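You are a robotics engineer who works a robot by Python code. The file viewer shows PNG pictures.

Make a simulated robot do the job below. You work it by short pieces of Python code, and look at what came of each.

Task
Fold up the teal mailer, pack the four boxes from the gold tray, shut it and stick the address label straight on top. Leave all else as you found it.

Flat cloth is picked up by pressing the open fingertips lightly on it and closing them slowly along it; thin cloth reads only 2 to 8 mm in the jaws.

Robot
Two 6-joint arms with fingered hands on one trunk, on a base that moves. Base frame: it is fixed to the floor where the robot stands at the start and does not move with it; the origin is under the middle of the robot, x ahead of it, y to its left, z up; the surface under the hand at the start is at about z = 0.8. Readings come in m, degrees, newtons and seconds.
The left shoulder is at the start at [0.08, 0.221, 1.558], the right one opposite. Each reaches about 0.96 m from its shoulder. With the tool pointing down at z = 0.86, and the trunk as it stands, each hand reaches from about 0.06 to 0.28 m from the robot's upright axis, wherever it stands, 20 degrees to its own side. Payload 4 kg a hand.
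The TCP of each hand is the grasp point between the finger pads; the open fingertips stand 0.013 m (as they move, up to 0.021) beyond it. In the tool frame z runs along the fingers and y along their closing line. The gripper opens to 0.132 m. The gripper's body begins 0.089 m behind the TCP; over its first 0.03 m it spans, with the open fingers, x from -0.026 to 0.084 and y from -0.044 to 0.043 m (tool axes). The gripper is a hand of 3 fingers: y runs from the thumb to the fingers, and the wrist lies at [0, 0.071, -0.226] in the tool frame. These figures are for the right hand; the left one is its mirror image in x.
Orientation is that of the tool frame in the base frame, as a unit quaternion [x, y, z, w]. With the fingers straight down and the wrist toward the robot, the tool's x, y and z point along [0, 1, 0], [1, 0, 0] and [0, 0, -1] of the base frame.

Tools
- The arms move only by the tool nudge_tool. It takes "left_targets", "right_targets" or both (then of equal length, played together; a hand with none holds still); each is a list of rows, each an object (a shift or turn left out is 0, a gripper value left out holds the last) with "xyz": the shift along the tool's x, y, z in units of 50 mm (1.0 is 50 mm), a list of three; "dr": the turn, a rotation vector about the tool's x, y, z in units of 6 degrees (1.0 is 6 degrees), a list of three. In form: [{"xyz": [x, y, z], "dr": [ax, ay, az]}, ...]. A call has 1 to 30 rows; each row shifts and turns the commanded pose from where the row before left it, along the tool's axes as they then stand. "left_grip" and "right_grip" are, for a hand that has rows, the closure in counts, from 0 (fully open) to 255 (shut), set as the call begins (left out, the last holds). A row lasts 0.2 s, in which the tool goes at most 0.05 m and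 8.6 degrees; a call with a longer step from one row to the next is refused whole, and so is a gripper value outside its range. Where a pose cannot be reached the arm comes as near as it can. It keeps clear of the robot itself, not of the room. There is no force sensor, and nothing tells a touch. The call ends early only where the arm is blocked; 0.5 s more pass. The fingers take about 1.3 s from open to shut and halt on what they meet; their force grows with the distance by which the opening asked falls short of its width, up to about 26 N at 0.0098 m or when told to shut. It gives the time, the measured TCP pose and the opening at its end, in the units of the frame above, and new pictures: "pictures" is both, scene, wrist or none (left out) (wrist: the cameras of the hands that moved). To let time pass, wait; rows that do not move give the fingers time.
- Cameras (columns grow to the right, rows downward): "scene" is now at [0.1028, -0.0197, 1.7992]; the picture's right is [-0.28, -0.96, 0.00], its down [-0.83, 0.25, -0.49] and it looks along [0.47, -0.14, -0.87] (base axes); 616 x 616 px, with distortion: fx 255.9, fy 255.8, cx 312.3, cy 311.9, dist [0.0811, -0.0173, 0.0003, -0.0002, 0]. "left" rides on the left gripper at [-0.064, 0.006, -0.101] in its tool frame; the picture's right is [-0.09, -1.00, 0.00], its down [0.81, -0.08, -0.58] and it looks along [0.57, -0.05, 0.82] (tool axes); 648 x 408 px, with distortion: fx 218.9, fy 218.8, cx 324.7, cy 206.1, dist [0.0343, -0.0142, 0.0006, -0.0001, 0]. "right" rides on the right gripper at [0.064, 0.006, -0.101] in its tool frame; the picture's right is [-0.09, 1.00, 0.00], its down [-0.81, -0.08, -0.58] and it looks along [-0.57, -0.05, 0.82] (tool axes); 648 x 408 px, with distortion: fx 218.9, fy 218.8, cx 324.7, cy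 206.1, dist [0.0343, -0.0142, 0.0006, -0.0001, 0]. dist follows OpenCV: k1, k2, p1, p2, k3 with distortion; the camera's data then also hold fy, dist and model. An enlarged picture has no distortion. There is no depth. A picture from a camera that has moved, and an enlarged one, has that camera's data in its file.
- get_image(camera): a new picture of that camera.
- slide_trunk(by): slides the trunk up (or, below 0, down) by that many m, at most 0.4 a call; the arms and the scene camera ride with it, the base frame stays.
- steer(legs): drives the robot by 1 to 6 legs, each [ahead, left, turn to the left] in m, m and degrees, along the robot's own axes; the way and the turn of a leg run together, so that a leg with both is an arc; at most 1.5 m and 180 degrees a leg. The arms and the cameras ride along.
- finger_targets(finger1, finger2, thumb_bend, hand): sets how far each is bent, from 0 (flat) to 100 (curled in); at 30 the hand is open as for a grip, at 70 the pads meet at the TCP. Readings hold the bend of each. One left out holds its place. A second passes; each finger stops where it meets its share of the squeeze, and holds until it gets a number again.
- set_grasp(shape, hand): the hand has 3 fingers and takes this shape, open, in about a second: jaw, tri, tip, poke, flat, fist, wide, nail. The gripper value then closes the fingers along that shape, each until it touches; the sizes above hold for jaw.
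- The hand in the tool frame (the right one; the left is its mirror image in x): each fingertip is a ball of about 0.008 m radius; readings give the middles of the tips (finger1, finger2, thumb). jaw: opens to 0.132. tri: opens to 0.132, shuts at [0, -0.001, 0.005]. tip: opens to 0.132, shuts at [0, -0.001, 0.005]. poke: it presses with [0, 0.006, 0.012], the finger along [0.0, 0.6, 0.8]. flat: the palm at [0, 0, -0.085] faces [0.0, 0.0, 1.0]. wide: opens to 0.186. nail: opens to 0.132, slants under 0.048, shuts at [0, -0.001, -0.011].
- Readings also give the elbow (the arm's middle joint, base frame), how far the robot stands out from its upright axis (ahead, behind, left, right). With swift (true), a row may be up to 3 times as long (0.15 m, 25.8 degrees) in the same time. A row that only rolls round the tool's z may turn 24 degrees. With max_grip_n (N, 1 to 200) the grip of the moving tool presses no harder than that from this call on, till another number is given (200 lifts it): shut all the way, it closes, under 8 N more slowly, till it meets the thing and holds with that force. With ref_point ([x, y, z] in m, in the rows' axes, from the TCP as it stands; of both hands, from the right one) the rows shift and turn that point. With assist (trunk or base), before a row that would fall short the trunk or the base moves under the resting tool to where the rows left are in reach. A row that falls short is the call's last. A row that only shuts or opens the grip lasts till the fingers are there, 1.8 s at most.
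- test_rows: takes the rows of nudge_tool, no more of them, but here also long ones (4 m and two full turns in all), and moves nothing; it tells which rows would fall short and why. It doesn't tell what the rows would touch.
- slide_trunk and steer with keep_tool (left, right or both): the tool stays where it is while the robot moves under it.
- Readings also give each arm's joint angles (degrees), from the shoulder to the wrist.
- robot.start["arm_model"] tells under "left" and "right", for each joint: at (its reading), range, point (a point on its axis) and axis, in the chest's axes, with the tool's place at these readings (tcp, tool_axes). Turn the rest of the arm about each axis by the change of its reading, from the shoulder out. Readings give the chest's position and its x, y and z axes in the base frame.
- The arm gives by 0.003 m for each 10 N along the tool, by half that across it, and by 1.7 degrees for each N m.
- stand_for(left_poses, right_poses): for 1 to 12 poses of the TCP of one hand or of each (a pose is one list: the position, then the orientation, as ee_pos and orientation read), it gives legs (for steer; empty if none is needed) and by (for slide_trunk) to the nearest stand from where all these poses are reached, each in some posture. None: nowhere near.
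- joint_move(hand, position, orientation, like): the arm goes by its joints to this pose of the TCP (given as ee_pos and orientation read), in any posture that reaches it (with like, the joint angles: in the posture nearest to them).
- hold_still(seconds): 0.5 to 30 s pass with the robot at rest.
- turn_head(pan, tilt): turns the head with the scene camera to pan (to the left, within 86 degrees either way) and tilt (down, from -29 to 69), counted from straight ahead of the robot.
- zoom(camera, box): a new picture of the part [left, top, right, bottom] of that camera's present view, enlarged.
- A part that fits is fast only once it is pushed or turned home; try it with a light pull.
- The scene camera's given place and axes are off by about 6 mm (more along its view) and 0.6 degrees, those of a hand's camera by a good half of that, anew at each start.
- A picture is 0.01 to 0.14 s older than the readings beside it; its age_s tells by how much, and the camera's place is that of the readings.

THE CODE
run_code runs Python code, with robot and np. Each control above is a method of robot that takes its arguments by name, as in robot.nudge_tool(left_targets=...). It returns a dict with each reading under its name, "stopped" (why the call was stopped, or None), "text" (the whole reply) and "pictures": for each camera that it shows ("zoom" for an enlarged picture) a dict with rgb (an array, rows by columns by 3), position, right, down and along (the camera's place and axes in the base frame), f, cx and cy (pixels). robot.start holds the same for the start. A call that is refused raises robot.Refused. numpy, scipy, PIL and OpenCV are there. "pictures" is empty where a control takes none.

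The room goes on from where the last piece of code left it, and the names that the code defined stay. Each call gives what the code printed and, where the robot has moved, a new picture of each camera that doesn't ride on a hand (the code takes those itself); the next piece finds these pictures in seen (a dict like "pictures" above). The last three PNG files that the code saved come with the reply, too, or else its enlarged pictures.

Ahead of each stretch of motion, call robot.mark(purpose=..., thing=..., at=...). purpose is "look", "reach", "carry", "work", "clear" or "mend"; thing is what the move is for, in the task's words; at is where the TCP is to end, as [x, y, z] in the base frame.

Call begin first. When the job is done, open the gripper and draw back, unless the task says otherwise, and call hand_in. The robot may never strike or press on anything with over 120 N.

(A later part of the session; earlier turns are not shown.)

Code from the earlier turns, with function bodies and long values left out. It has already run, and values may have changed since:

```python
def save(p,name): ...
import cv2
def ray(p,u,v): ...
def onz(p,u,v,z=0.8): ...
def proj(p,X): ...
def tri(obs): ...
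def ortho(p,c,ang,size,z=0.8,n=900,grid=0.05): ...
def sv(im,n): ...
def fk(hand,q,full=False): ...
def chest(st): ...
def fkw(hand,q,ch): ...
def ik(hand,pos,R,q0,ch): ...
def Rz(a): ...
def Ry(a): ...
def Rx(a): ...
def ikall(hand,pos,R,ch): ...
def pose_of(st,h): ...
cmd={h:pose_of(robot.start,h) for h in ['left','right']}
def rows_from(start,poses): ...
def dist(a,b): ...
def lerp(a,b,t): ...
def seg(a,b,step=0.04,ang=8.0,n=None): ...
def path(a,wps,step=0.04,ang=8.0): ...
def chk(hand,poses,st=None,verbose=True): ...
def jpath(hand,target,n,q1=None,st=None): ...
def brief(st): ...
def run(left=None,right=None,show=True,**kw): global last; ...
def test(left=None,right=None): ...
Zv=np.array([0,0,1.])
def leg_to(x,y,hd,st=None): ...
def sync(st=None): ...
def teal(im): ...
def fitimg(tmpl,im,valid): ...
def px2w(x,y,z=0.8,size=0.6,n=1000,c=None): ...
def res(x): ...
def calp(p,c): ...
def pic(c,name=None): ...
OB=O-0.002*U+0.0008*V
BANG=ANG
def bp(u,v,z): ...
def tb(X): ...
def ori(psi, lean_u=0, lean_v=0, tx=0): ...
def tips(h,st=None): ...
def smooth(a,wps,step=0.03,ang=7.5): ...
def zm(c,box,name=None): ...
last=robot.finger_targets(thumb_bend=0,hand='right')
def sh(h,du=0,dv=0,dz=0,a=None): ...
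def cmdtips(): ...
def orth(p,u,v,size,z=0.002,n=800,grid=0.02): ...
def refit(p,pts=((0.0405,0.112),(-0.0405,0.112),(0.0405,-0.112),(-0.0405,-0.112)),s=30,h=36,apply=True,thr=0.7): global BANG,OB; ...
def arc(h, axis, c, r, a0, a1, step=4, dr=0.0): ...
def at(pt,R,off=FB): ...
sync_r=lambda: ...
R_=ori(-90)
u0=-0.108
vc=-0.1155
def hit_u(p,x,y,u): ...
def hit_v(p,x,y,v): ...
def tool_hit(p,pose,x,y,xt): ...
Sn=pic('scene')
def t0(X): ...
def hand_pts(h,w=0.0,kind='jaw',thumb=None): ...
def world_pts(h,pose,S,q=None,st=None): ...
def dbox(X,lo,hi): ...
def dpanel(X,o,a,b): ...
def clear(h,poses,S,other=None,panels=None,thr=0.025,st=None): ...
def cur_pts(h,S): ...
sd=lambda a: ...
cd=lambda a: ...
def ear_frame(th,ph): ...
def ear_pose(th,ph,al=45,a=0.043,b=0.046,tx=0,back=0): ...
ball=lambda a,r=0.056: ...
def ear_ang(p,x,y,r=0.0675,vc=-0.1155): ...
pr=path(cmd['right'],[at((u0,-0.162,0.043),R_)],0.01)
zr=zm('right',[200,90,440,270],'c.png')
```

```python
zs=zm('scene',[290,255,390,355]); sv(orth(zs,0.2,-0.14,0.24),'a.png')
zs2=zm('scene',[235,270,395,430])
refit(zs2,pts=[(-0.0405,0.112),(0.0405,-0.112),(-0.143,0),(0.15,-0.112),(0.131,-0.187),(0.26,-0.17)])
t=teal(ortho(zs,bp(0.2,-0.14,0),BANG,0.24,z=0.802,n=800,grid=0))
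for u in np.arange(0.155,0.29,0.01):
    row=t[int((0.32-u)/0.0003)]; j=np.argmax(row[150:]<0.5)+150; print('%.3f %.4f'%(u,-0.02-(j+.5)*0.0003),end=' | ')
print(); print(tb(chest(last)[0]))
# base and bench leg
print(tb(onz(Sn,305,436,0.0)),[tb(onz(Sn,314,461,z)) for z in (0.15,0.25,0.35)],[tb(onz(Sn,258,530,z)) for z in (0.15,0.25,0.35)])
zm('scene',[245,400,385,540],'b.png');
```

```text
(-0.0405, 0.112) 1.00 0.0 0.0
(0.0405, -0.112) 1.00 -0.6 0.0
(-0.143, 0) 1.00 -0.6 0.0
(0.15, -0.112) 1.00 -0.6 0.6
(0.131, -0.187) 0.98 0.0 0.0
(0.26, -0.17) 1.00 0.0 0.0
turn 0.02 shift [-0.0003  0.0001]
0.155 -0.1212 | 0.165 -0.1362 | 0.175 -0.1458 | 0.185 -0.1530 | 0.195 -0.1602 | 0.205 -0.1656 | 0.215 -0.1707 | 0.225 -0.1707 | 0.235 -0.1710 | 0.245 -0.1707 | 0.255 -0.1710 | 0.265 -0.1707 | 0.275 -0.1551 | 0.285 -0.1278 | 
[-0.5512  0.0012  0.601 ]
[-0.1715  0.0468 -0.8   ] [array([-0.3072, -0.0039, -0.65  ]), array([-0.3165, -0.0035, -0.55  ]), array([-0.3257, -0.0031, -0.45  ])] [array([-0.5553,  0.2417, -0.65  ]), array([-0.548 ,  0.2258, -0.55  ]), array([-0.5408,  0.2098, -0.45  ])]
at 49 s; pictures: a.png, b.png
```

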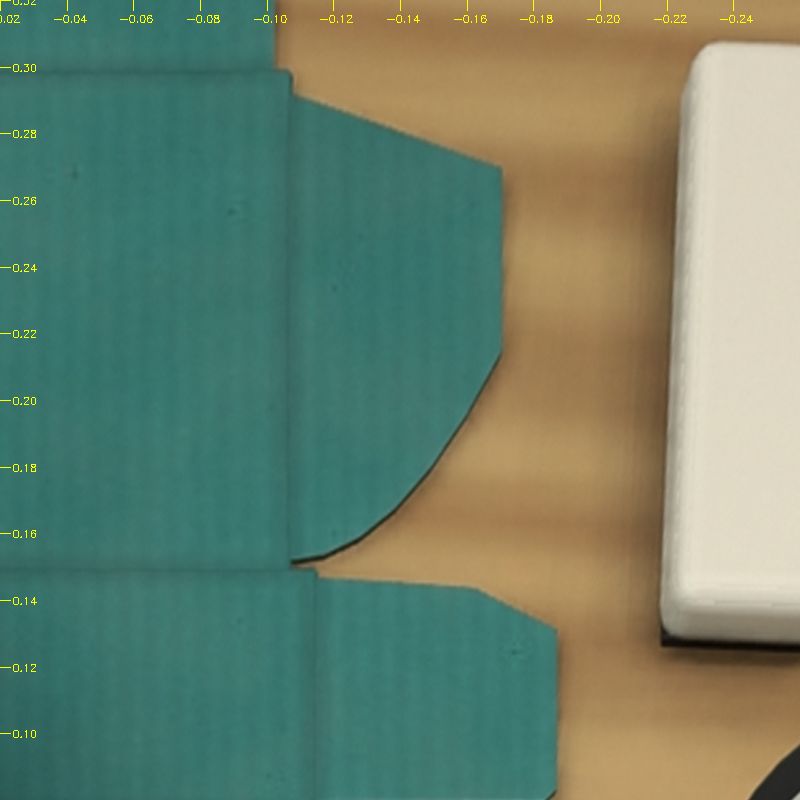

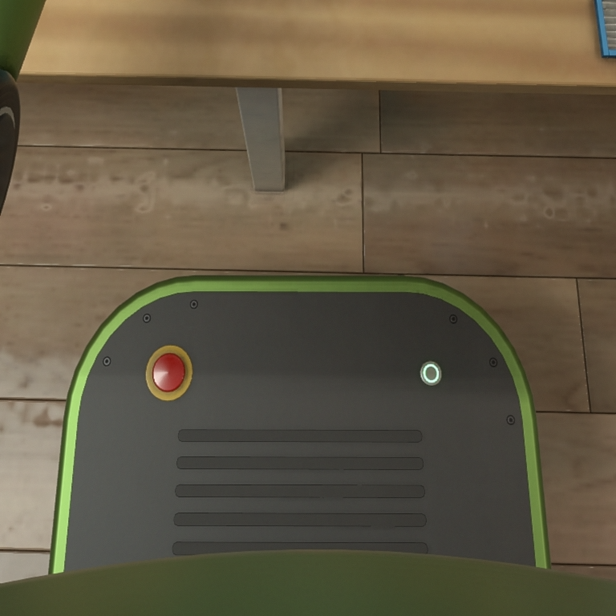

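```python
pr=path(cmd['right'],[at(ball(66),R_)],0.02)+[at(ball(a),R_) for a in np.linspace(85,158,5)]
pr+=[pr[-1]]+[at(ball(a),R_) for a in np.linspace(135,65,4)]
r=run(None,pr,show=False)
zr=zm('right',[200,90,440,270],'a.png')
a=cmd['right']
pr=path(a,[at((-0.07,-0.165,0.095),R_),at((0.08,-0.185,0.15),R_)],0.035)
pl=path(cmd['left'],[(bp(0.02,0.075,0.05),ori(105)),(bp(0.10,0.06,0.14),ori(108))],0.025)
clear('right',pr,hand_pts('right',kind='nail',thumb='flat')); clear('left',pl,hand_pts('left',0.05))
robot.mark(purpose='reach',thing='lid and back wall of the teal mailer',at=at((0.24,-0.184,0.01),R_)[0].tolist())
r=run(pl,pr)
last=robot.steer(legs=[[0.07,0,0]]); print(last['stopped'],last['robot x, y, heading'])
last=robot.slide_trunk(by=-0.08); sync(); brief(last)
print(tips('right'),tips('left'),tb(chest(last)[0]))
pic('right','b.png');
```

```text
right n 7 worst 0.0000 min [  -3.    2.   78.   41. -106.  101.] max [   1.   30.  105.   42. -101.  104.] end [   1.   30.   78.   42. -104.  101.]
  clear (m,row,sphere): {} max joint step [2. 5. 6. 1. 4. 1.]
left n 7 worst 0.0000 min [-10.  15.  77.  35. -87. 113.] max [ -9.  31.  84.  37. -81. 122.] end [-10.  31.  77.  35. -87. 122.]
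  clear (m,row,sphere): {'bench': (0.0185, 0, 0)} max joint step [0. 3. 2. 0. 2. 2.]
left [0.7396 0.1606 0.9397] err [-1.   0.1 -0.3] 0.3deg w 0.0503 bend [55.0, 55.0, 55.0] q [-9.5, 29.5, 0.0, 79.4, 34.8, -88.0, 123.1]
right [ 0.6432 -0.0388  0.9397] err [0.6 0.7 0.7] 0.3deg w 0.1124 bend [66.0, 66.0, 11.0] q [0.9, 28.9, 0.0, 80.5, 41.5, -105.3, 101.6]
t 54.1 stopped None
stopped in leg 1: the robot was blocked (the scanner: something stands in the base's way); the commanded pose is now the measured one [0.1693, 0.3167, -21.1]
left [0.7978 0.1378 0.8611] err [0. 0. 0.] 0.0deg w 0.0503 bend [55.0, 55.0, 55.0] q [-9.5, 29.6, 0.0, 79.0, 34.9, -87.7, 122.8]
right [ 0.702  -0.0617  0.8601] err [0. 0. 0.] 0.0deg w 0.1124 bend [66.0, 66.0, 11.0] q [0.9, 28.9, 0.0, 80.2, 41.5, -105.0, 101.3]
t 59.4 stopped None
[[ 0.1551 -0.1841  0.0712]
 [ 0.1323 -0.1848  0.0713]
 [ 0.1431 -0.0572  0.0743]] [[0.1626 0.0944 0.0553]
 [0.14   0.087  0.0562]
 [0.1727 0.0271 0.0573]] [-0.4855  0.0012  0.5227]
at 59 s; pictures: scene, a.png, b.png
```

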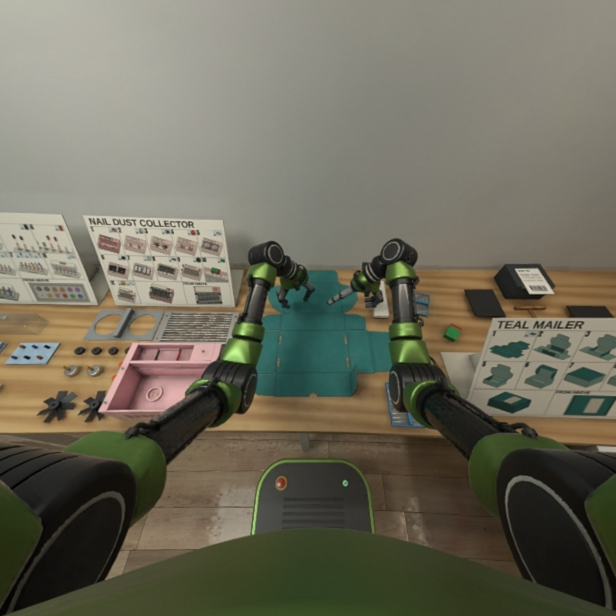

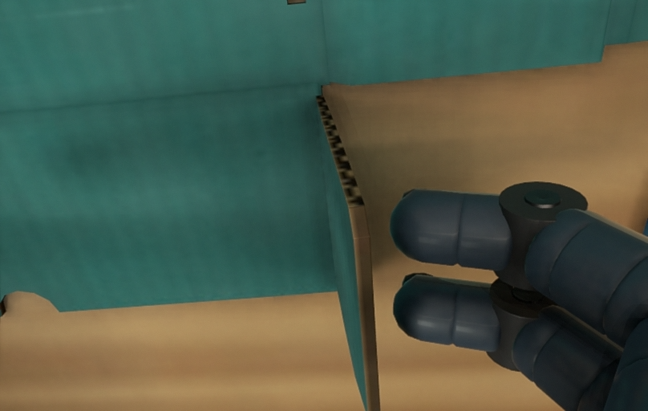

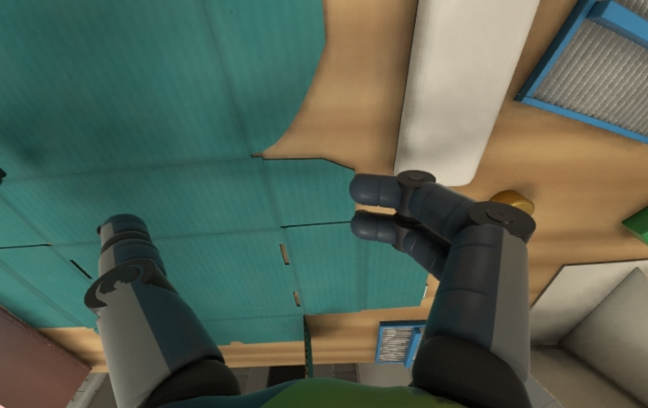

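```python
print(ear_ang(zr,356,205))
R6=pic('right'); L6=pic('left'); zs=zm('scene',[225,255,405,435])
P6=[(-0.0405,0.112),(0.0405,-0.112),(-0.0405,-0.112),(0.15,-0.112),(0.131,-0.187),(0.215,-0.17),(0.0405,0.112)]
print('right'); refit(R6,pts=P6,apply=False,thr=0.85); print('scene'); refit(zs,pts=P6,apply=False,thr=0.85)
R_=ori(-90)
a=at((0.241,-0.183,0.022),R_)
pr=path(cmd['right'],[at((0.22,-0.18,0.05),R_),a],0.025)+path(a,[at((0.241,-0.182,0.0075),R_)],0.005)
b=(bp(0.232,0.045,0.026),ori(105))
pl=path(cmd['left'],[b],0.02)+path(b,[(bp(0.232,0.045,0.0115),ori(105))],0.005)
clear('right',pr,hand_pts('right',kind='nail',thumb='flat'),world_pts('left',pl[-1],hand_pts('left',0.05))); clear('left',pl,hand_pts('left',0.05))
test(pl+[pl[-1]]*(len(pr)-len(pl)),pr)
```

```text
(array([-0.0812, -0.1231,  0.068 ]), np.float64(83.49630878995629))
right
(-0.0405, 0.112) 0.19 18.0 -18.0
(0.0405, -0.112) 0.99 -1.8 -1.8
(-0.0405, -0.112) 0.97 -2.4 -1.8
(0.15, -0.112) 1.00 -0.6 -2.4
(0.131, -0.187) 0.95 -1.2 -2.4
(0.215, -0.17) 0.99 -2.4 -1.8
(0.0405, 0.112) 0.17 -18.0 -18.0
turn -0.07 shift [-0.0015 -0.0019]
scene
(-0.0405, 0.112) 1.00 0.6 0.0
(0.0405, -0.112) 1.00 0.0 0.0
(-0.0405, -0.112) 1.00 0.0 0.0
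(0.15, -0.112) 1.00 0.0 0.0
(0.131, -0.187) 0.98 0.6 0.0
(0.215, -0.17) 1.00 0.6 0.0
(0.0405, 0.112) 1.00 0.6 0.0
turn -0.03 shift [0.0004 0.    ]
right n 9 worst 0.0000 min [   1.   33.   21.   40. -102.   80.] max [  1.  55.  73.  41. -80.  99.] end [  1.  55.  21.  41. -80.  80.]
  clear (m,row,sphere): {'white': (0.0014, 8, 13), 'bench': (-0.0005, 8, 0)} max joint step [ 0.  5. 12.  0.  5.  5.]
left n 8 worst 0.0000 min [-10.  33.  43.  35. -85. 108.] max [-10.  45.  73.  38. -73. 121.] end [-10.  45.  43.  38. -73. 108.]
  clear (m,row,sphere): {'bench': (-0.0015, 7, 0)} max joint step [0. 4. 8. 1. 3. 3.]
every row is in reach
left fingertips at the last pose, as now bent (base frame): [[0.873, 0.132, 0.805], [0.849, 0.134, 0.806], [0.854, 0.066, 0.807]]
right fingertips at the last pose, as now bent (base frame): [[0.796, -0.119, 0.808], [0.773, -0.111, 0.808], [0.83, 0.003, 0.812]]
at 59 s; pictures: scene, 148_zoom.png
```

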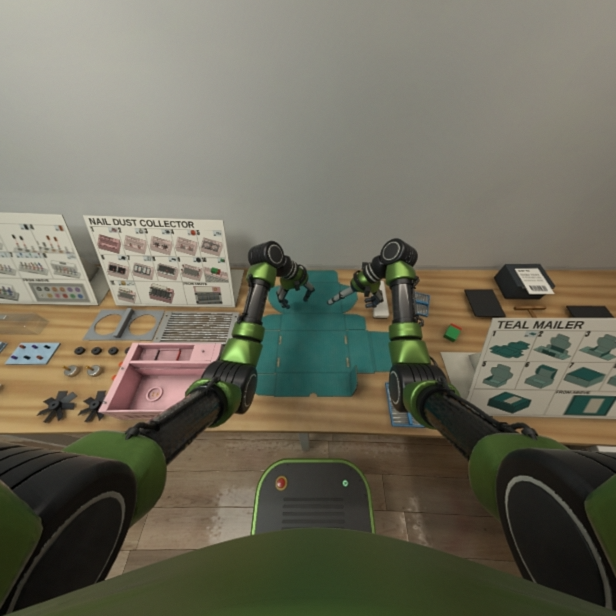

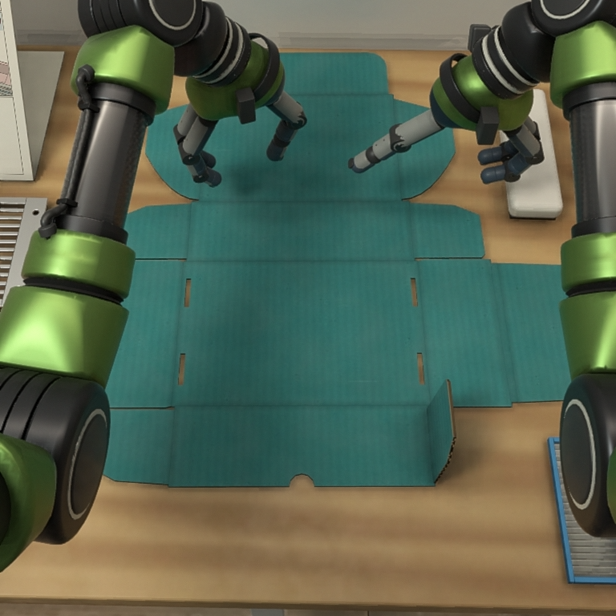

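```python
R_=ori(-90,lean_v=-2)
a=at((0.240,-0.182,0.022),R_)
pr=path(cmd['right'],[at((0.22,-0.178,0.05),R_),a],0.025)+path(a,[at((0.240,-0.182,0.007),R_)],0.005)
r=run(pl,pr); print(tips('right'),tips('left'))
R5=pic('right','a.png'); zm('right',[290,130,452,262],'b.png');
```

```text
left [0.8592 0.0976 0.8174] err [ 0.7 -1.7  5.9] 0.3deg w 0.0511 bend [55.0, 54.0, 55.0] q [-9.7, 44.3, 0.0, 46.3, 37.0, -74.7, 109.8]
right [ 0.7906 -0.094   0.7977] err [-2.6 -0.4  0.9] 0.4deg w 0.1123 bend [66.0, 66.0, 11.0] q [1.2, 51.4, 0.0, 28.9, 42.1, -83.5, 82.1]
t 61.7 stopped None
[[ 0.2499 -0.1816  0.0078]
 [ 0.2266 -0.1836  0.008 ]
 [ 0.2371 -0.0563  0.0155]] [[0.236  0.0803 0.0131]
 [0.2137 0.0734 0.0126]
 [0.2427 0.011  0.0134]]
at 62 s; pictures: scene, a.png, b.png
```

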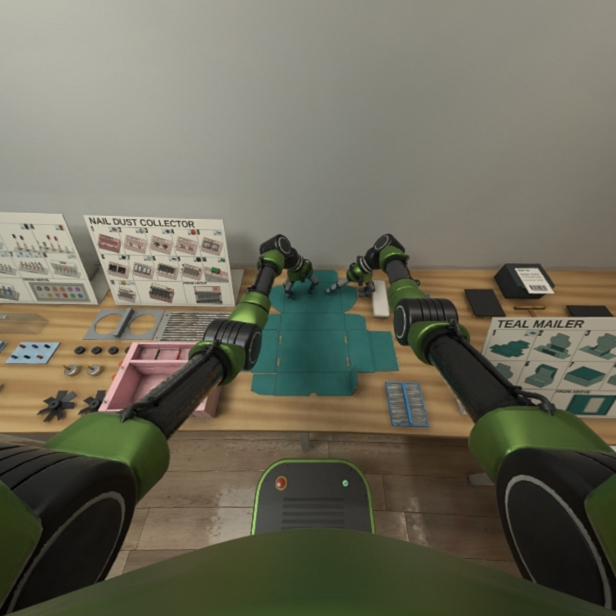

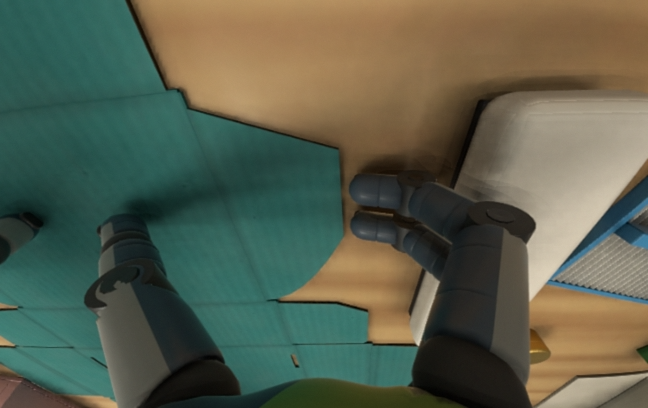

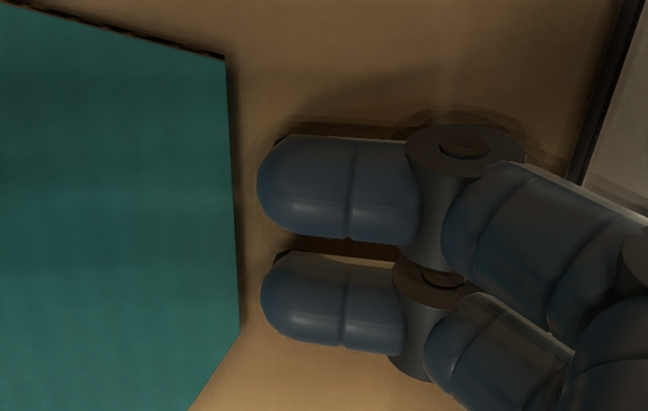

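```python
def hook(h,c,r,a1,slide,extra=0.003,press=0.001,unpress=0.0025,step=5):
    P0,R0=cmd[h]; cw=Rz(BANG)@np.array([c[0],c[1],0.])
    a=(P0-cw*slide-Zv*press,R0); ps=path(cmd[h],[a],0.003)+[a]
    P1=a[0]+Zv*unpress
    angs=[1.5,3.5,6]+list(np.linspace(10,a1,max(2,int((a1-10)/step)+1)))
    for t in angs:
        rr=r-extra*t/a1; ps.append((P1+cw*(rr*cd(t)-r)+Zv*rr*sd(t),R0))
    return ps
pr=hook('right',(0,-1),0.0635,40,0.011)
robot.mark(purpose='work',thing='lid and back wall of the teal mailer',at=pr[-1][0].tolist())
r=run(None,pr); print(tips('right'),last['right_fingertips'])
R5=pic('right','a.png'); zm('right',[200,90,440,270],'b.png');
```

```text
left [0.8575 0.0977 0.817 ] err [-1.  -1.6  5.5] 0.3deg w 0.0489 bend [54.0, 57.0, 55.0] q [-9.6, 44.2, 0.0, 46.4, 37.1, -74.7, 109.7]
right [ 0.8005 -0.0707  0.8377] err [-2.8 -3.4  0.5] 0.6deg w 0.1156 bend [64.0, 63.0, 11.0] q [-1.1, 48.1, 0.0, 42.4, 41.5, -89.4, 90.7]
t 65.3 stopped None
[[ 0.2506 -0.1601  0.0487]
 [ 0.2272 -0.1599  0.0471]
 [ 0.2387 -0.0309  0.0552]] [[0.0121, 0.0253, -0.0116], [-0.0113, 0.0252, -0.0102], [-0.0001, -0.104, -0.0146]]
at 65 s; pictures: scene, a.png, b.png
```

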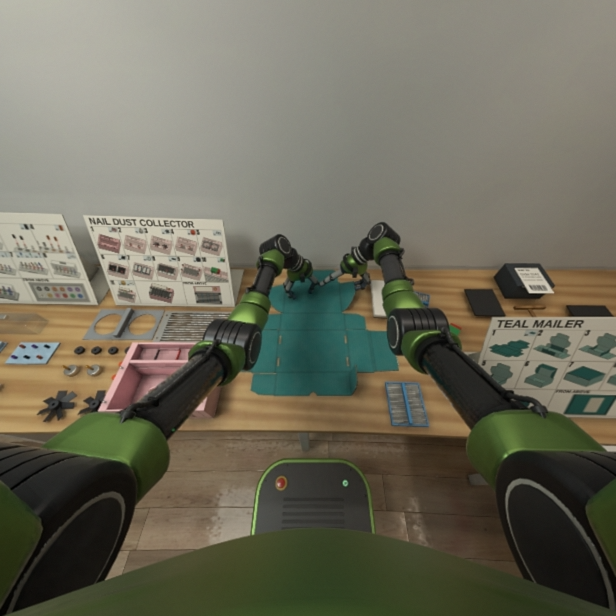

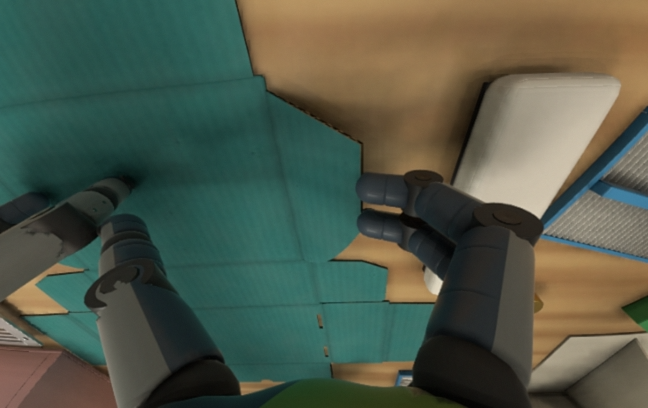

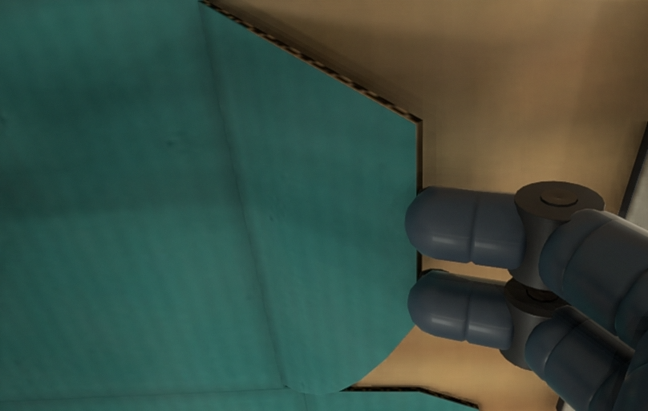

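```python
TB=np.array([0,-0.104,-0.0146])
def Ryt(a): return Ry(a)
def level(R,p1,p2):
    # turn about the tool's x so that two tool points stand level
    f=lambda t:((R@Rx(t))@(np.array(p1)-np.array(p2)))[2]
    from scipy.optimize import brentq
    return R@Rx(brentq(f,-30,30))
RL=level(ori(108)@Ry(-18),(-0.0,-0.0343,0.004),(0.012,0.033,0.005))
print('wrist dir',Rz(-BANG)@RL@np.array([0,0.071,-0.226]))
LT=np.array([0,-0.0343,0.004])
b=at((-0.035,0.06,0.028),RL,LT)
pl=path(cmd['left'],[sh('left',dz=0.035,du=-0.02),at((0.03,0.05,0.06),RL,LT),b],0.035)
Rk=ori(-110,lean_v=12)
pr=path(cmd['right'],[sh('right',dv=-0.02,dz=0.002),at((0.225,-0.12,0.06),ori(-100,lean_v=5),TB),at((0.222,-0.186,0.045),Rk,TB)],0.025)
n=max(len(pl),len(pr))
pl=[cmd['left']]+pl+path(b,[at((-0.035,0.06,0.0075),RL,LT)],0.006)
clear('right',pr,hand_pts('right',kind='nail',thumb='flat')); clear('left',pl,hand_pts('left',0.05))
```

```text
wrist dir [-0.0846  0.0297  0.2193]
right n 8 worst 0.0000 min [  0.  34.  37.  27. -95.  88.] max [  8.  51.  71.  42. -89. 105.] end [  8.  34.  71.  27. -94. 105.]
  clear (m,row,sphere): {} max joint step [1. 4. 8. 3. 2. 4.]
left n 16 worst 0.0000 min [-19. -11.  42.  19. -87. 108.] max [ -9.  46. 125.  38. -73. 124.] end [-19. -11. 122.  19. -76. 123.]
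  clear (m,row,sphere): {'bench': (-0.0015, 0, 0)} max joint step [ 2.  8. 15.  3.  4.  4.]
at 65 s; pictures: none, as the robot has not moved
```

```python
pl=[cmd['left']]+pl
robot.mark(purpose='reach',thing='lid and back wall of the teal mailer',at=pr[-1][0].tolist())
r=run(pl,pr)
last=robot.finger_targets(finger1=100,finger2=100,hand='right'); print(last['right_fingertips'],last['right_bend']); print(tips('right'),tips('left'))
R5=pic('right','a.png'); zs=zm('scene',[225,255,405,435],'b.png'); pic('left','c.png');
```

```text
left [0.6137 0.2415 0.8194] err [-0.6 -1.3  5.7] 0.9deg w 0.0497 bend [55.0, 55.0, 55.0] q [-19.3, -11.7, 0.0, 123.5, 19.4, -76.1, 122.8]
right [ 0.6962 -0.192   0.8511] err [-1.8  0.2  0.1] 0.2deg w 0.1111 bend [67.0, 67.0, 11.0] q [8.1, 33.3, 0.0, 72.7, 27.5, -95.1, 105.4]
t 69.4 stopped None
[[0.0115, -0.0172, -0.0405], [-0.0125, -0.0175, -0.0406], [-0.0001, -0.104, -0.0146]] [96.0, 97.0, 11.0]
[[ 0.2011 -0.2645  0.0887]
 [ 0.1786 -0.2562  0.087 ]
 [ 0.2198 -0.186   0.0459]] [[-0.0452  0.1254  0.0198]
 [-0.0668  0.118   0.0124]
 [-0.0357  0.059   0.0136]]
at 71 s; pictures: scene, a.png, b.png, c.png
```

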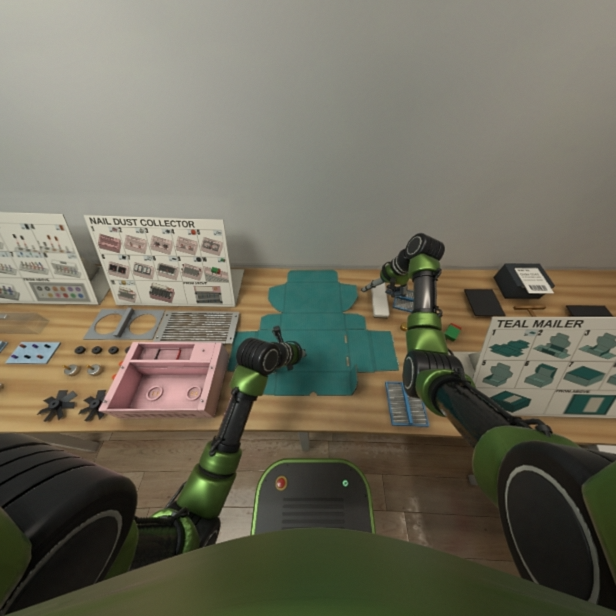

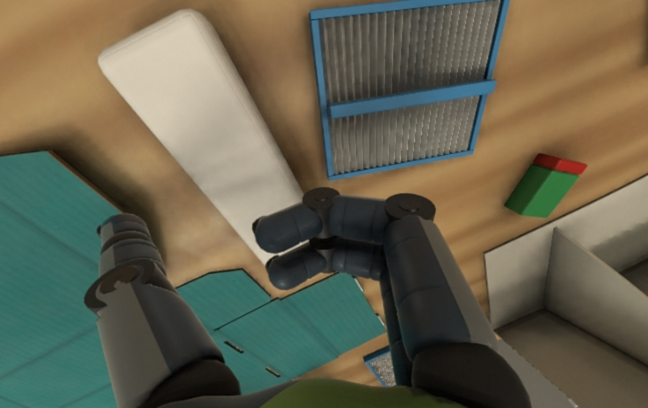

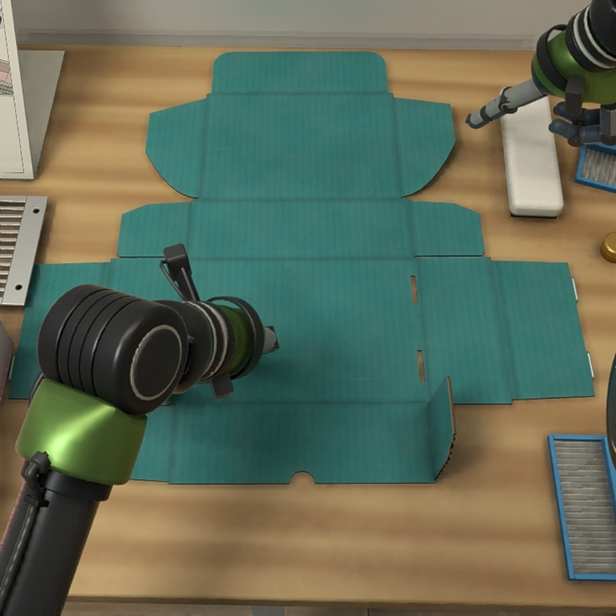

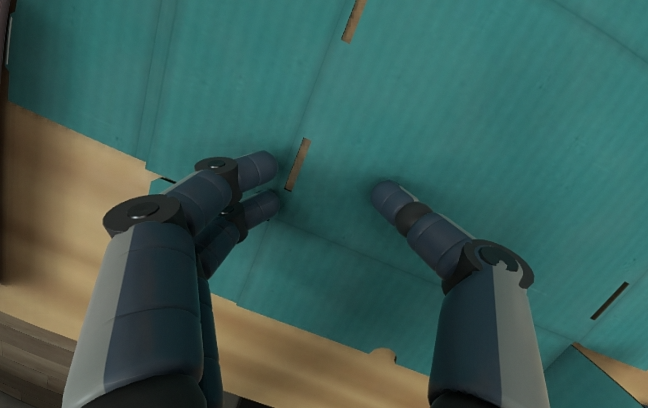

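```python
pR=pose_of(last,'right')
print('DIP',tool_hit(R5,pR,322,196,.022),'PIP',tool_hit(R5,pR,410,205,.023))
refit(zs,pts=[(0.0405,-0.112),(-0.0405,-0.112),(-0.143,0),(0.15,-0.112),(0.131,-0.187),(0.15,0.112),(0.26,0.17)],thr=0.85)
X,e=tri([(zs,451,104),(R5,48,151)]); print('flap far corner',tb(X),e)
_hp=hand_pts
def hand_pts(h,w=0.0,kind='jaw',thumb=None):
    if kind!='curl': return _hp(h,w,kind,thumb)
    S=_hp('right',0,'jaw','flat'); k=0
    for x in (0.012,-0.012):
        ch_=np.array([(x,-0.0173,-0.0405),(x,0.005,-0.032),(x,0.034,-0.042),(x,0.027,-0.095)])
        for i in range(3):
            for s in (0,.5,1): S[k,:3]=ch_[i]*(1-s)+ch_[i+1]*s; k+=1
    if h=='left': S[:,0]*=-1
    return S
def back_panels(th,lid=0,flap=0):
    w=np.array([cd(th),0,sd(th)]); o=np.array([0.0765,0,0.001]); o2=o+0.0725*w; w2=np.array([cd(th+lid),0,sd(th+lid)]); m2=np.array([-sd(th+lid),0,cd(th+lid)]); Vv=np.array([0,1.,0])
    return {'back':(o-0.115*Vv,0.0725*w,0.23*Vv),'bearR':(o-0.115*Vv,0.066*w,-0.072*Vv),'bearL':(o+0.115*Vv,0.066*w,0.072*Vv),'lid':(o2-0.107*Vv,0.216*w2,0.214*Vv),
            'flapR':(o2-0.107*Vv+0.03*w2,0.105*w2,0.063*(-Vv*cd(flap)+m2*sd(flap))),'flapL':(o2+0.107*Vv+0.02*w2,0.115*w2,0.063*Vv)}
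def tip_on_back(th,r,v): return (0.0765+r*cd(th)+0.0095*sd(th),v,0.001+r*sd(th)-0.0095*cd(th))
keys=[(10,0.125,-0.135,-110,6,0),(20,0.115,-0.112,-106,-8,0),(32,0.10,-0.095,-100,-15,0),(50,0.09,-0.088,-94,-18,0),(70,0.085,-0.085,-88,-18,0),(90,0.08,-0.085,-84,-18,0),(112,0.072,-0.08,-88,-14,0)]
wp=[at((0.222,-0.186,0.0105),Rk,TB),at((0.222,-0.155,0.0105),Rk,TB)]+[at(tip_on_back(t,r_,v),ori(p,lu,lv),TB) for t,r_,v,p,lv,lu in keys]
SC=hand_pts('right',kind='curl'); Lp=cur_pts('left',hand_pts('left',0.05))
for w,k in zip(wp,[(0,),(0,)]+keys):
    print(k); clear('right',[w],SC,Lp,back_panels(k[0],0,25),thr=0.012)
B=np.c_[(Lp[:,:3]-OB)@Rz(BANG),Lp[:,3]]
for th in (100,110,120,130): print(th,{k:round(dpanel(B,*p).min(),3) for k,p in back_panels(th,10).items()})
```

```text
DIP [ 0.022   0.0041 -0.0321] PIP [ 0.023   0.0344 -0.0439]
(0.0405, -0.112) 1.00 0.6 0.0
(-0.0405, -0.112) 1.00 0.6 0.0
(-0.143, 0) 1.00 0.0 0.0
(0.15, -0.112) 0.99 1.2 1.8
(0.131, -0.187) 0.98 0.6 0.0
(0.15, 0.112) 1.00 0.0 0.0
(0.26, 0.17) 1.00 0.0 0.6
turn 0.14 shift [0.0003 0.0002]
flap far corner [ 0.2674 -0.17    0.0181] [0.0001508884616678737, 0.00015088846166772907]
(0,)
right n 1 worst 0.0000 min [  8.  34.  65.  27. -89. 103.] max [  8.  34.  65.  27. -89. 103.] end [  8.  34.  65.  27. -89. 103.]
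  clear (m,row,sphere): {'white': (0.0109, 0, 20), 'bench': (0.0025, 0, 18)} max joint step 
(0,)
right n 1 worst 0.0000 min [  5.  33.  67.  27. -88. 106.] max [  5.  33.  67.  27. -88. 106.] end [  5.  33.  67.  27. -88. 106.]
  clear (m,row,sphere): {'bench': (0.0025, 0, 18), 'flapR': (-0.0066, 0, 19)} max joint step 
(10, 0.125, -0.135, -110, 6, 0)
right n 1 worst 0.0000 min [  5.  30.  71.  33. -89. 107.] max [  5.  30.  71.  33. -89. 107.] end [  5.  30.  71.  33. -89. 107.]
  clear (m,row,sphere): {'white': (0.0064, 0, 11), 'bench': (0.0054, 0, 18), 'flapR': (-0.0064, 0, 20)} max joint step 
(20, 0.115, -0.112, -106, -8, 0)
right n 1 worst 0.0000 min [  9.  30.  67.  47. -91. 101.] max [  9.  30.  67.  47. -91. 101.] end [  9.  30.  67.  47. -91. 101.]
  clear (m,row,sphere): {'white': (-0.0009, 0, 2), 'lid': (0.0027, 0, 18), 'flapR': (-0.0093, 0, 20)} max joint step 
(32, 0.1, -0.095, -100, -15, 0)
right n 1 worst 0.0000 min [  9.  29.  65.  55. -94.  96.] max [  9.  29.  65.  55. -94.  96.] end [  9.  29.  65.  55. -94.  96.]
  clear (m,row,sphere): {'white': (-0.0003, 0, 5), 'bearR': (0.0007, 0, 10), 'lid': (-0.0078, 0, 19), 'flapR': (-0.0086, 0, 20)} max joint step 
(50, 0.09, -0.088, -94, -18, 0)
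right n 1 worst 0.0000 min [  10.   28.   68.   58. -100.   93.] max [  10.   28.   68.   58. -100.   93.] end [  10.   28.   68.   58. -100.   93.]
  clear (m,row,sphere): {'white': (0.0101, 0, 5), 'back': (0.0119, 0, 18), 'bearR': (-0.0038, 0, 10), 'lid': (-0.0052, 0, 19), 'flapR': (-0.0108, 0, 22)} max joint step 
(70, 0.085, -0.085, -88, -18, 0)
right n 1 worst 0.0000 min [  10.   27.   73.   59. -105.   92.] max [  10.   27.   73.   59. -105.   92.] end [  10.   27.   73.   59. -105.   92.]
  clear (m,row,sphere): {'back': (0.0077, 0, 18), 'bearR': (-0.0004, 0, 10), 'lid': (-0.0044, 0, 20), 'flapR': (-0.0041, 0, 20)} max joint step 
(90, 0.08, -0.085, -84, -18, 0)
right n 1 worst 0.0000 min [  10.   24.   78.   60. -109.   90.] max [  10.   24.   78.   60. -109.   90.] end [  10.   24.   78.   60. -109.   90.]
  clear (m,row,sphere): {'back': (0.0041, 0, 18), 'bearR': (0.0001, 0, 10), 'lid': (0.0015, 0, 19), 'flapR': (0.0035, 0, 20)} max joint step 
(112, 0.072, -0.08, -88, -14, 0)
right n 1 worst 0.0000 min [   9.   17.   89.   57. -108.   97.] max [   9.   17.   89.   57. -108.   97.] end [   9.   17.   89.   57. -108.   97.]
  clear (m,row,sphere): {'back': (0.0015, 0, 18), 'bearR': (-0.0058, 0, 11), 'lid': (0.0015, 0, 18)} max joint step 
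100 {'back': np.float64(0.091), 'bearR': np.float64(0.168), 'bearL': np.float64(0.097), 'lid': np.float64(0.035), 'flapR': np.float64(0.16), 'flapL': np.float64(0.035)}
110 {'back': np.float64(0.082), 'bearR': np.float64(0.161), 'bearL': np.float64(0.091), 'lid': np.float64(0.006), 'flapR': np.float64(0.15), 'flapL': np.float64(0.006)}
120 {'back': np.float64(0.07), 'bearR': np.float64(0.156), 'bearL': np.float64(0.088), 'lid': np.float64(-0.018), 'flapR': np.float64(0.14), 'flapL': np.float64(-0.009)}
130 {'back': np.float64(0.059), 'bearR': np.float64(0.151), 'bearL': np.float64(0.078), 'lid': np.float64(-0.041), 'flapR': np.float64(0.132), 'flapL': np.float64(-0.008)}
at 71 s; pictures: none, as the robot has not moved
```

```python
Rk=ori(-110,lean_v=10)
wp=[at((0.222,-0.185,0.011),Rk,TB),at((0.222,-0.168,0.0105),Rk,TB),at((0.220,-0.152,0.016),Rk,TB),at((0.210,-0.138,0.028),ori(-108,lean_v=5),TB),at((0.195,-0.12,0.040),ori(-106,lean_v=-2),TB)]
pr=path(cmd['right'],wp[:1],0.014)+path(wp[0],wp[1:],0.009)
clear('right',pr,SC,Lp)
robot.mark(purpose='work',thing='lid and back wall of the teal mailer',at=pr[-1][0].tolist())
r=run(None,pr); print(tips('right'))
R5=pic('right','a.png'); zs=zm('scene',[225,235,405,415],'b.png')
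```

```text
right n 12 worst 0.0000 min [  5.  31.  64.  28. -93. 102.] max [  8.  34.  69.  41. -89. 106.] end [  7.  31.  69.  41. -93. 104.]
  clear (m,row,sphere): {'white': (0.0102, 4, 11), 'bench': (0.0025, 4, 18)} max joint step [1. 1. 2. 3. 2. 1.]
left [0.6145 0.2416 0.8196] err [ 0.2 -1.2  5.9] 1.1deg w 0.0505 bend [55.0, 55.0, 55.0] q [-19.3, -11.8, 0.0, 123.6, 19.0, -75.8, 123.0]
right [ 0.7018 -0.1251  0.8212] err [-1.8 -1.2 -0.7] 0.5deg w 0.0707 bend [100.0, 100.0, 5.0] q [7.3, 29.6, 0.0, 72.1, 41.2, -93.4, 104.4]
t 73.9 stopped None
[[ 0.1826 -0.206   0.066 ]
 [ 0.1602 -0.1988  0.0662]
 [ 0.1927 -0.1257  0.0345]]
at 74 s; pictures: scene, a.png, b.png
```

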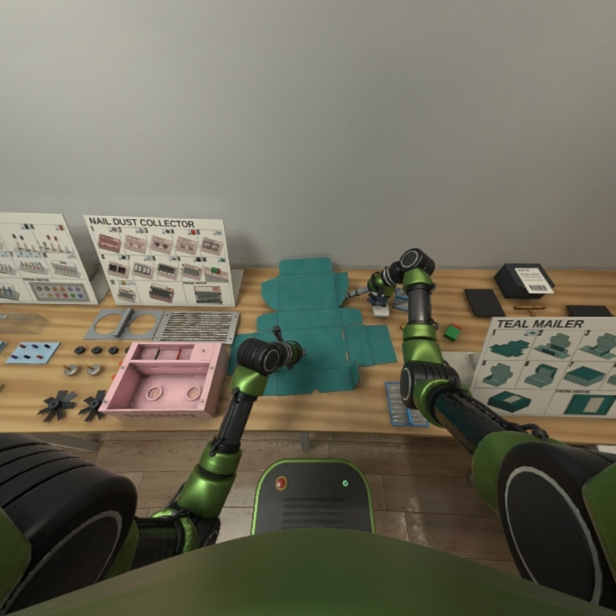

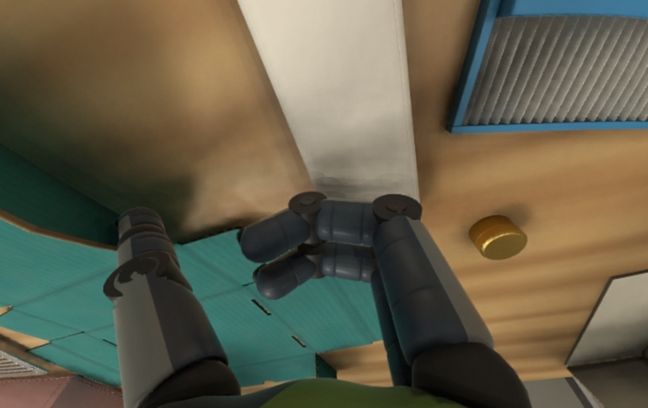

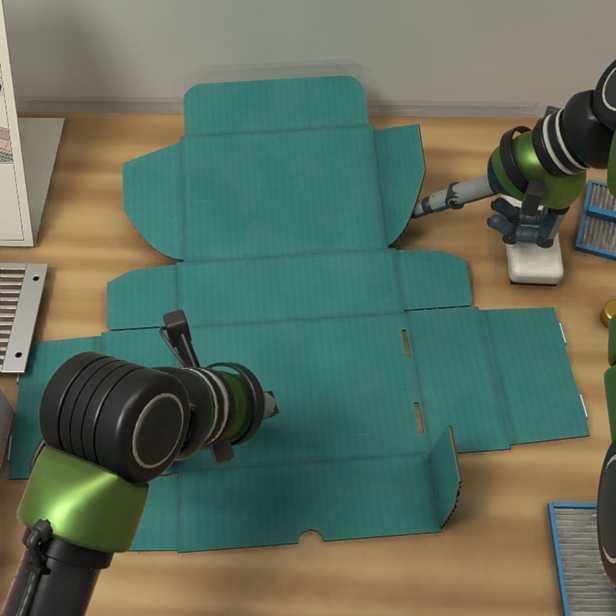

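```python
print(last['right_fingertips'])
refit(zs,pts=[(0.0405,-0.112),(-0.0405,-0.112),(-0.143,0),(-0.072,-0.269+0.03*0) if False else (-0.143,0.0),(0.078,-0.187)],thr=0.8,s=36)
zr=zm('right',[0,130,260,330],'a.png'); z2=zm('scene',[315,255,395,335],'b.png')
print(tips('right'))
def plane_ang(p,x,y,u0,r):
    o=tb(p['position']); d=Rz(-BANG)@ray(p,x,y); t=np.linspace(0.03,1.3,12700); X=o+np.outer(t,d); rr=np.hypot(X[:,0]-u0,X[:,2]-0.001)
    i=np.where(np.diff(np.sign(rr-r))!=0)[0]; return [(X[k].round(4),round(float(np.degrees(np.arctan2(X[k,2]-0.001,X[k,0]-u0))),1)) for k in i]
print('lid crease',plane_ang(zs,392,248,0.0765,0.0725),'lid end',plane_ang(zs,372,124,0.0765,0.222),'tuck',plane_ang(zs,340,76,0.0765,0.29))
```

```text
[[0.0124, -0.0205, -0.0444], [-0.0112, -0.0212, -0.0444], [-0.0001, -0.0996, -0.0108]]
(0.0405, -0.112) 0.97 15.6 6.6
(-0.0405, -0.112) 0.97 15.0 0.6
(-0.143, 0) 0.99 7.8 -7.8
(-0.143, 0.0) 0.99 7.8 -7.8
(0.078, -0.187) 0.88 21.6 4.8
turn 3.85 shift [0.0079 0.0019]
[[ 0.1603 -0.2192  0.066 ]
 [ 0.1384 -0.2105  0.0662]
 [ 0.1757 -0.1398  0.0345]]
lid crease [(array([ 0.1147, -0.1009,  0.0627]), 58.2), (array([ 0.1472, -0.1091,  0.0171]), 12.8)] lid end [(array([ 0.1398, -0.0739,  0.2138]), 73.4), (array([ 0.2921, -0.103 ,  0.0537]), 13.7)] tuck [(array([ 0.1231, -0.0418,  0.2873]), 80.8), (array([ 0.3594, -0.0735,  0.0646]), 12.7)]
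at 74 s; pictures: a.png, b.png
```

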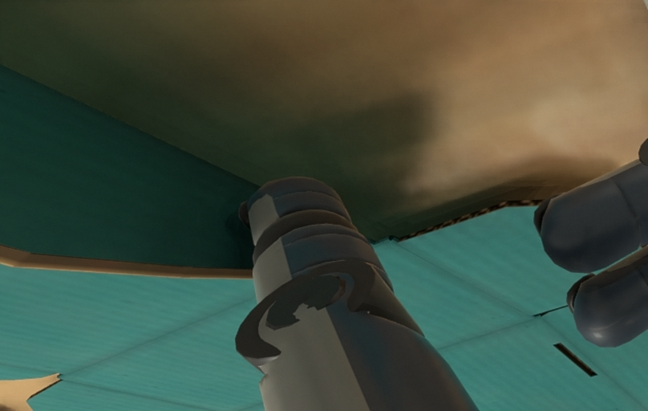

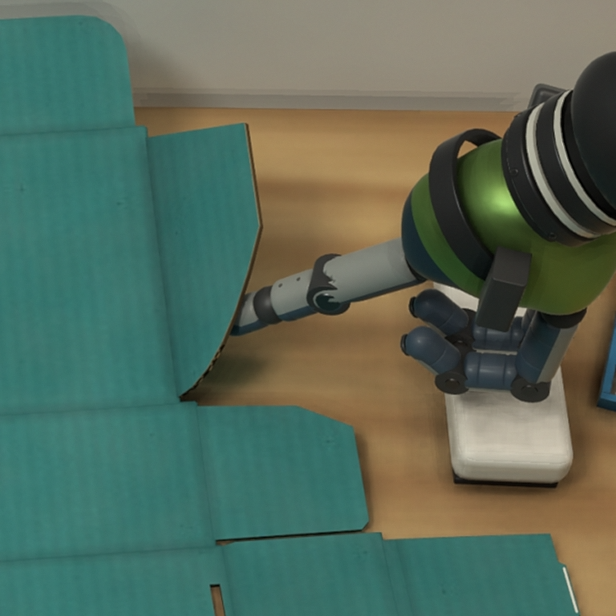

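```python
X,e=tri([(z2,260,228),(zr,10,258)]); print(tb(X),e)
X,e=tri([(z2,182,397),(zr,372,243)]); print(tb(X),e)
print(proj(zr,[bp(*t) for t in tips('right')]),proj(z2,[bp(*t) for t in tips('right')]))
print(tips('left'),last['left_fingertips'])
pic('left','a.png');
```

```text
[ 0.201  -0.1436  0.0793] [0.001631027376888391, 0.0016310273768881235]
[ 0.1502 -0.1061  0.0176] [0.00010111319626548918, 0.00010111319626548025]
[[588.5432 226.4209]
 [612.854  305.7134]
 [342.4823 193.413 ]] [[433.1907 301.7158]
 [424.0324 340.4731]
 [248.4068 327.9628]]
[[-0.0446  0.1271  0.0202]
 [-0.0677  0.1212  0.0117]
 [-0.0386  0.0588  0.0139]] [[-0.0122, 0.0326, 0.0053], [0.0131, 0.0326, 0.0058], [0.0003, -0.0351, 0.004]]
at 74 s; pictures: a.png
```

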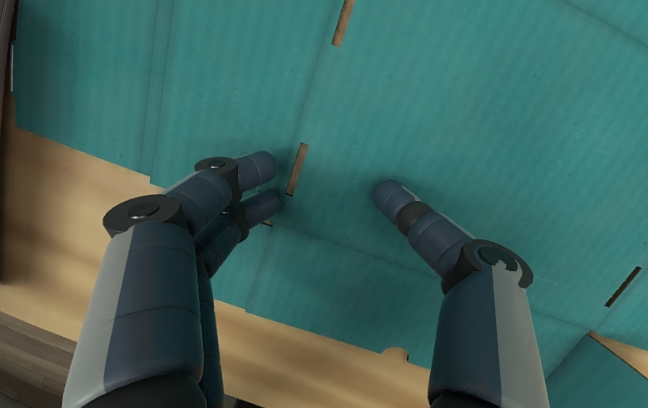

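```python
last=robot.hold_still(seconds=0.5); brief(last); print(last['right_fingertips']); print(tips('right'))
zs=zm('scene',[225,235,405,415],'b.png'); pic('right','a.png')
refit(zs,pts=[(0.0405,-0.112),(-0.0405,-0.112),(-0.143,0),(0.078,-0.187)],thr=0.8)
```

```text
left [0.6159 0.2415 0.82  ] err [ 1.6 -1.3  6.3] 1.3deg w 0.0509 bend [55.0, 55.0, 55.0] q [-19.3, -11.9, 0.0, 123.6, 19.1, -75.4, 123.0]
right [ 0.7027 -0.123   0.8207] err [-0.9  0.9 -1.2] 0.6deg w 0.0727 bend [100.0, 100.0, 4.0] q [7.2, 29.6, 0.0, 72.3, 41.1, -93.4, 104.6]
t 74.8 stopped None
[[0.0124, -0.0205, -0.0444], [-0.0112, -0.0212, -0.0444], [-0.0003, -0.103, -0.0141]]
[[ 0.1606 -0.217   0.0655]
 [ 0.1387 -0.2082  0.0657]
 [ 0.1771 -0.1344  0.0374]]
(0.0405, -0.112) 1.00 0.6 1.8
(-0.0405, -0.112) 1.00 0.0 1.2
(-0.143, 0) 1.00 -0.6 0.6
(0.078, -0.187) 0.88 0.6 -4.2
turn -0.34 shift [ 0.0008 -0.0002]
at 75 s; pictures: scene, b.png, a.png
```

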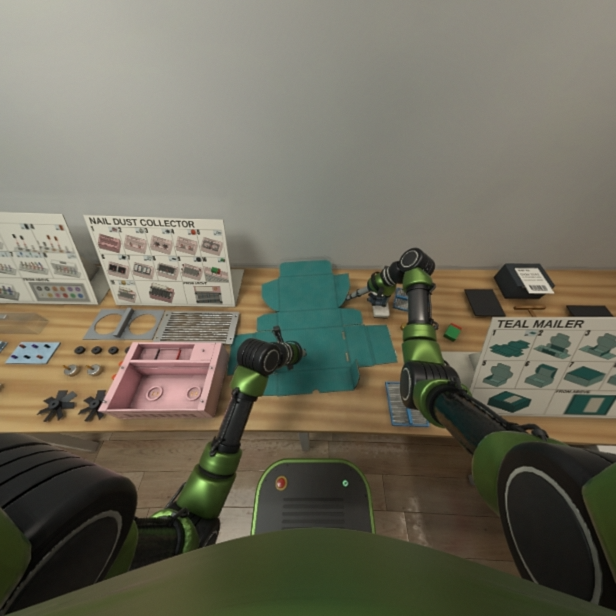

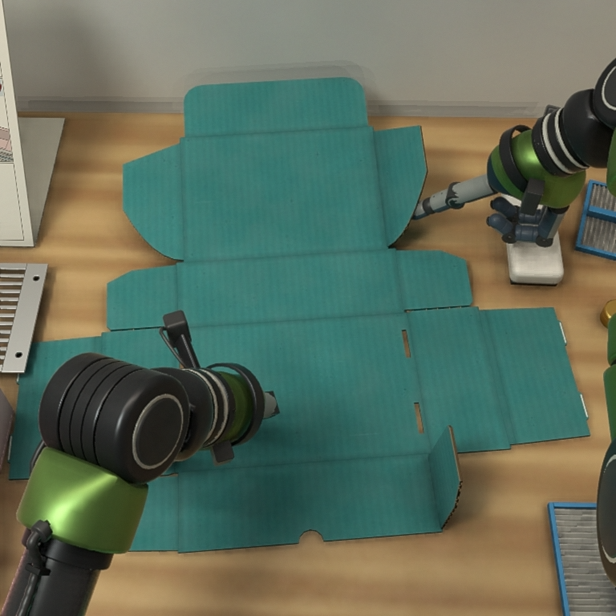

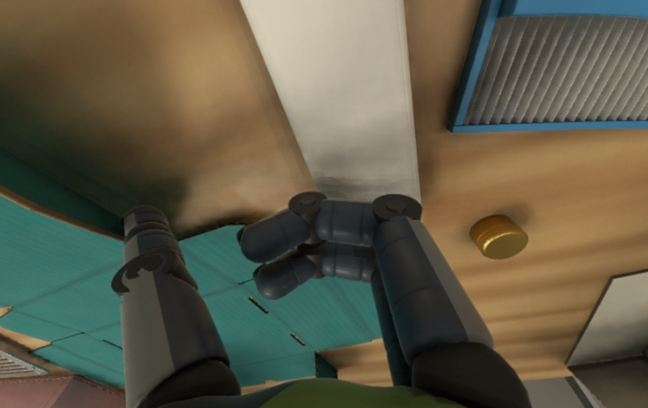

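```python
import time
ims=[]
for i in range(4):
    rr=robot.get_image(camera='right'); p=rr['pictures']['right']; ims.append(cv2.resize(p['rgb'][170:320,60:260],None,fx=2,fy=2)); print(rr['text'][-60:]); time.sleep(0.15)
sv(np.hstack(ims),'a.png')
zr=zm('right',[0,130,260,330],'b.png'); print(zr['f'],zr['cx'],zr['cy'],proj(zr,[bp(*t) for t in tips('right')]))
```

```text
taken
taken
taken
taken
448.9 713.4 156.2 [[578.412  219.0681]
 [603.6356 298.65  ]
 [318.8268 196.7913]]
at 75 s; pictures: a.png, b.png
```

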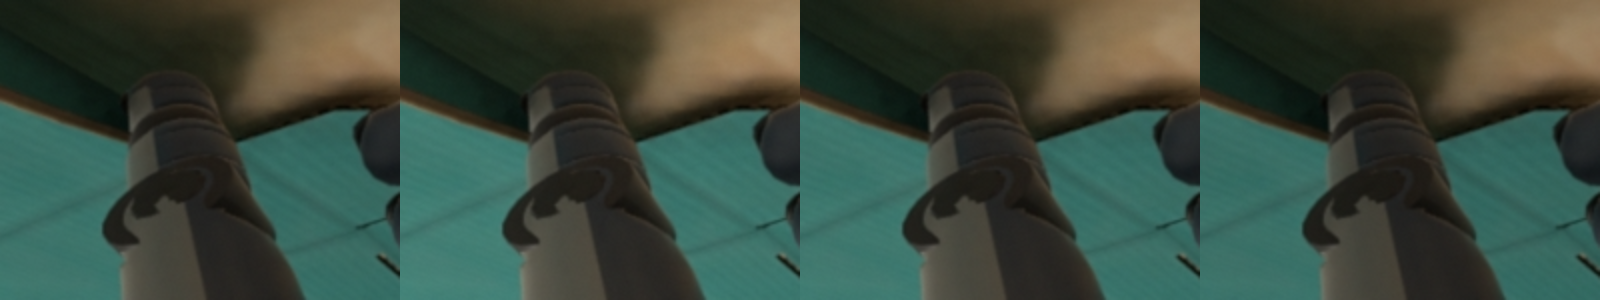

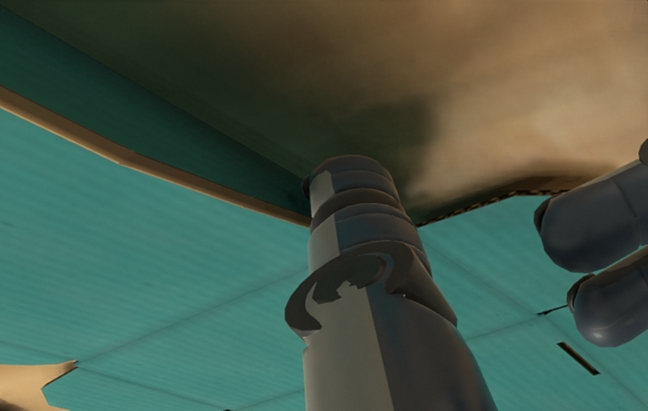

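```python
keys=[(20,0.112,-0.112,-106,-5,0),(30,0.108,-0.088,-101,-12,0),(45,0.10,-0.078,-96,-16,0)]
wp=[at(tip_on_back(t,r_,v),ori(p,lu,lv),TB) for t,r_,v,p,lv,lu in keys]
pr=path(cmd['right'],wp,0.007)
clear('right',pr,SC,Lp)
r=run(None,pr); print(tips('right'),last['right_fingertips'])
R5=pic('right','a.png'); zs=zm('scene',[225,225,405,405],'b.png')
```

```text
right n 11 worst 0.0000 min [  6.  31.  59.  42. -98.  93.] max [  7.  35.  68.  56. -91. 103.] end [  7.  33.  61.  56. -98.  93.]
  clear (m,row,sphere): {'white': (0.0055, 3, 2), 'bench': (0.0224, 3, 18)} max joint step [0. 1. 2. 2. 1. 1.]
left [0.6156 0.2416 0.8201] err [ 1.3 -1.2  6.4] 1.1deg w 0.0515 bend [55.0, 55.0, 54.0] q [-19.4, -11.9, 0.0, 123.6, 19.0, -75.5, 123.0]
right [ 0.7189 -0.0701  0.8224] err [-0.9 -0.7 -0. ] 0.5deg w 0.0736 bend [100.0, 100.0, 11.0] q [7.0, 32.1, 0.0, 63.9, 56.4, -98.0, 93.1]
t 77.8 stopped None
[[ 0.1564 -0.1683  0.0705]
 [ 0.133  -0.1652  0.0711]
 [ 0.153  -0.0786  0.0654]] [[0.0124, -0.0205, -0.0444], [-0.0112, -0.0212, -0.0444], [0.0, -0.1045, -0.0149]]
at 78 s; pictures: scene, a.png, b.png
```

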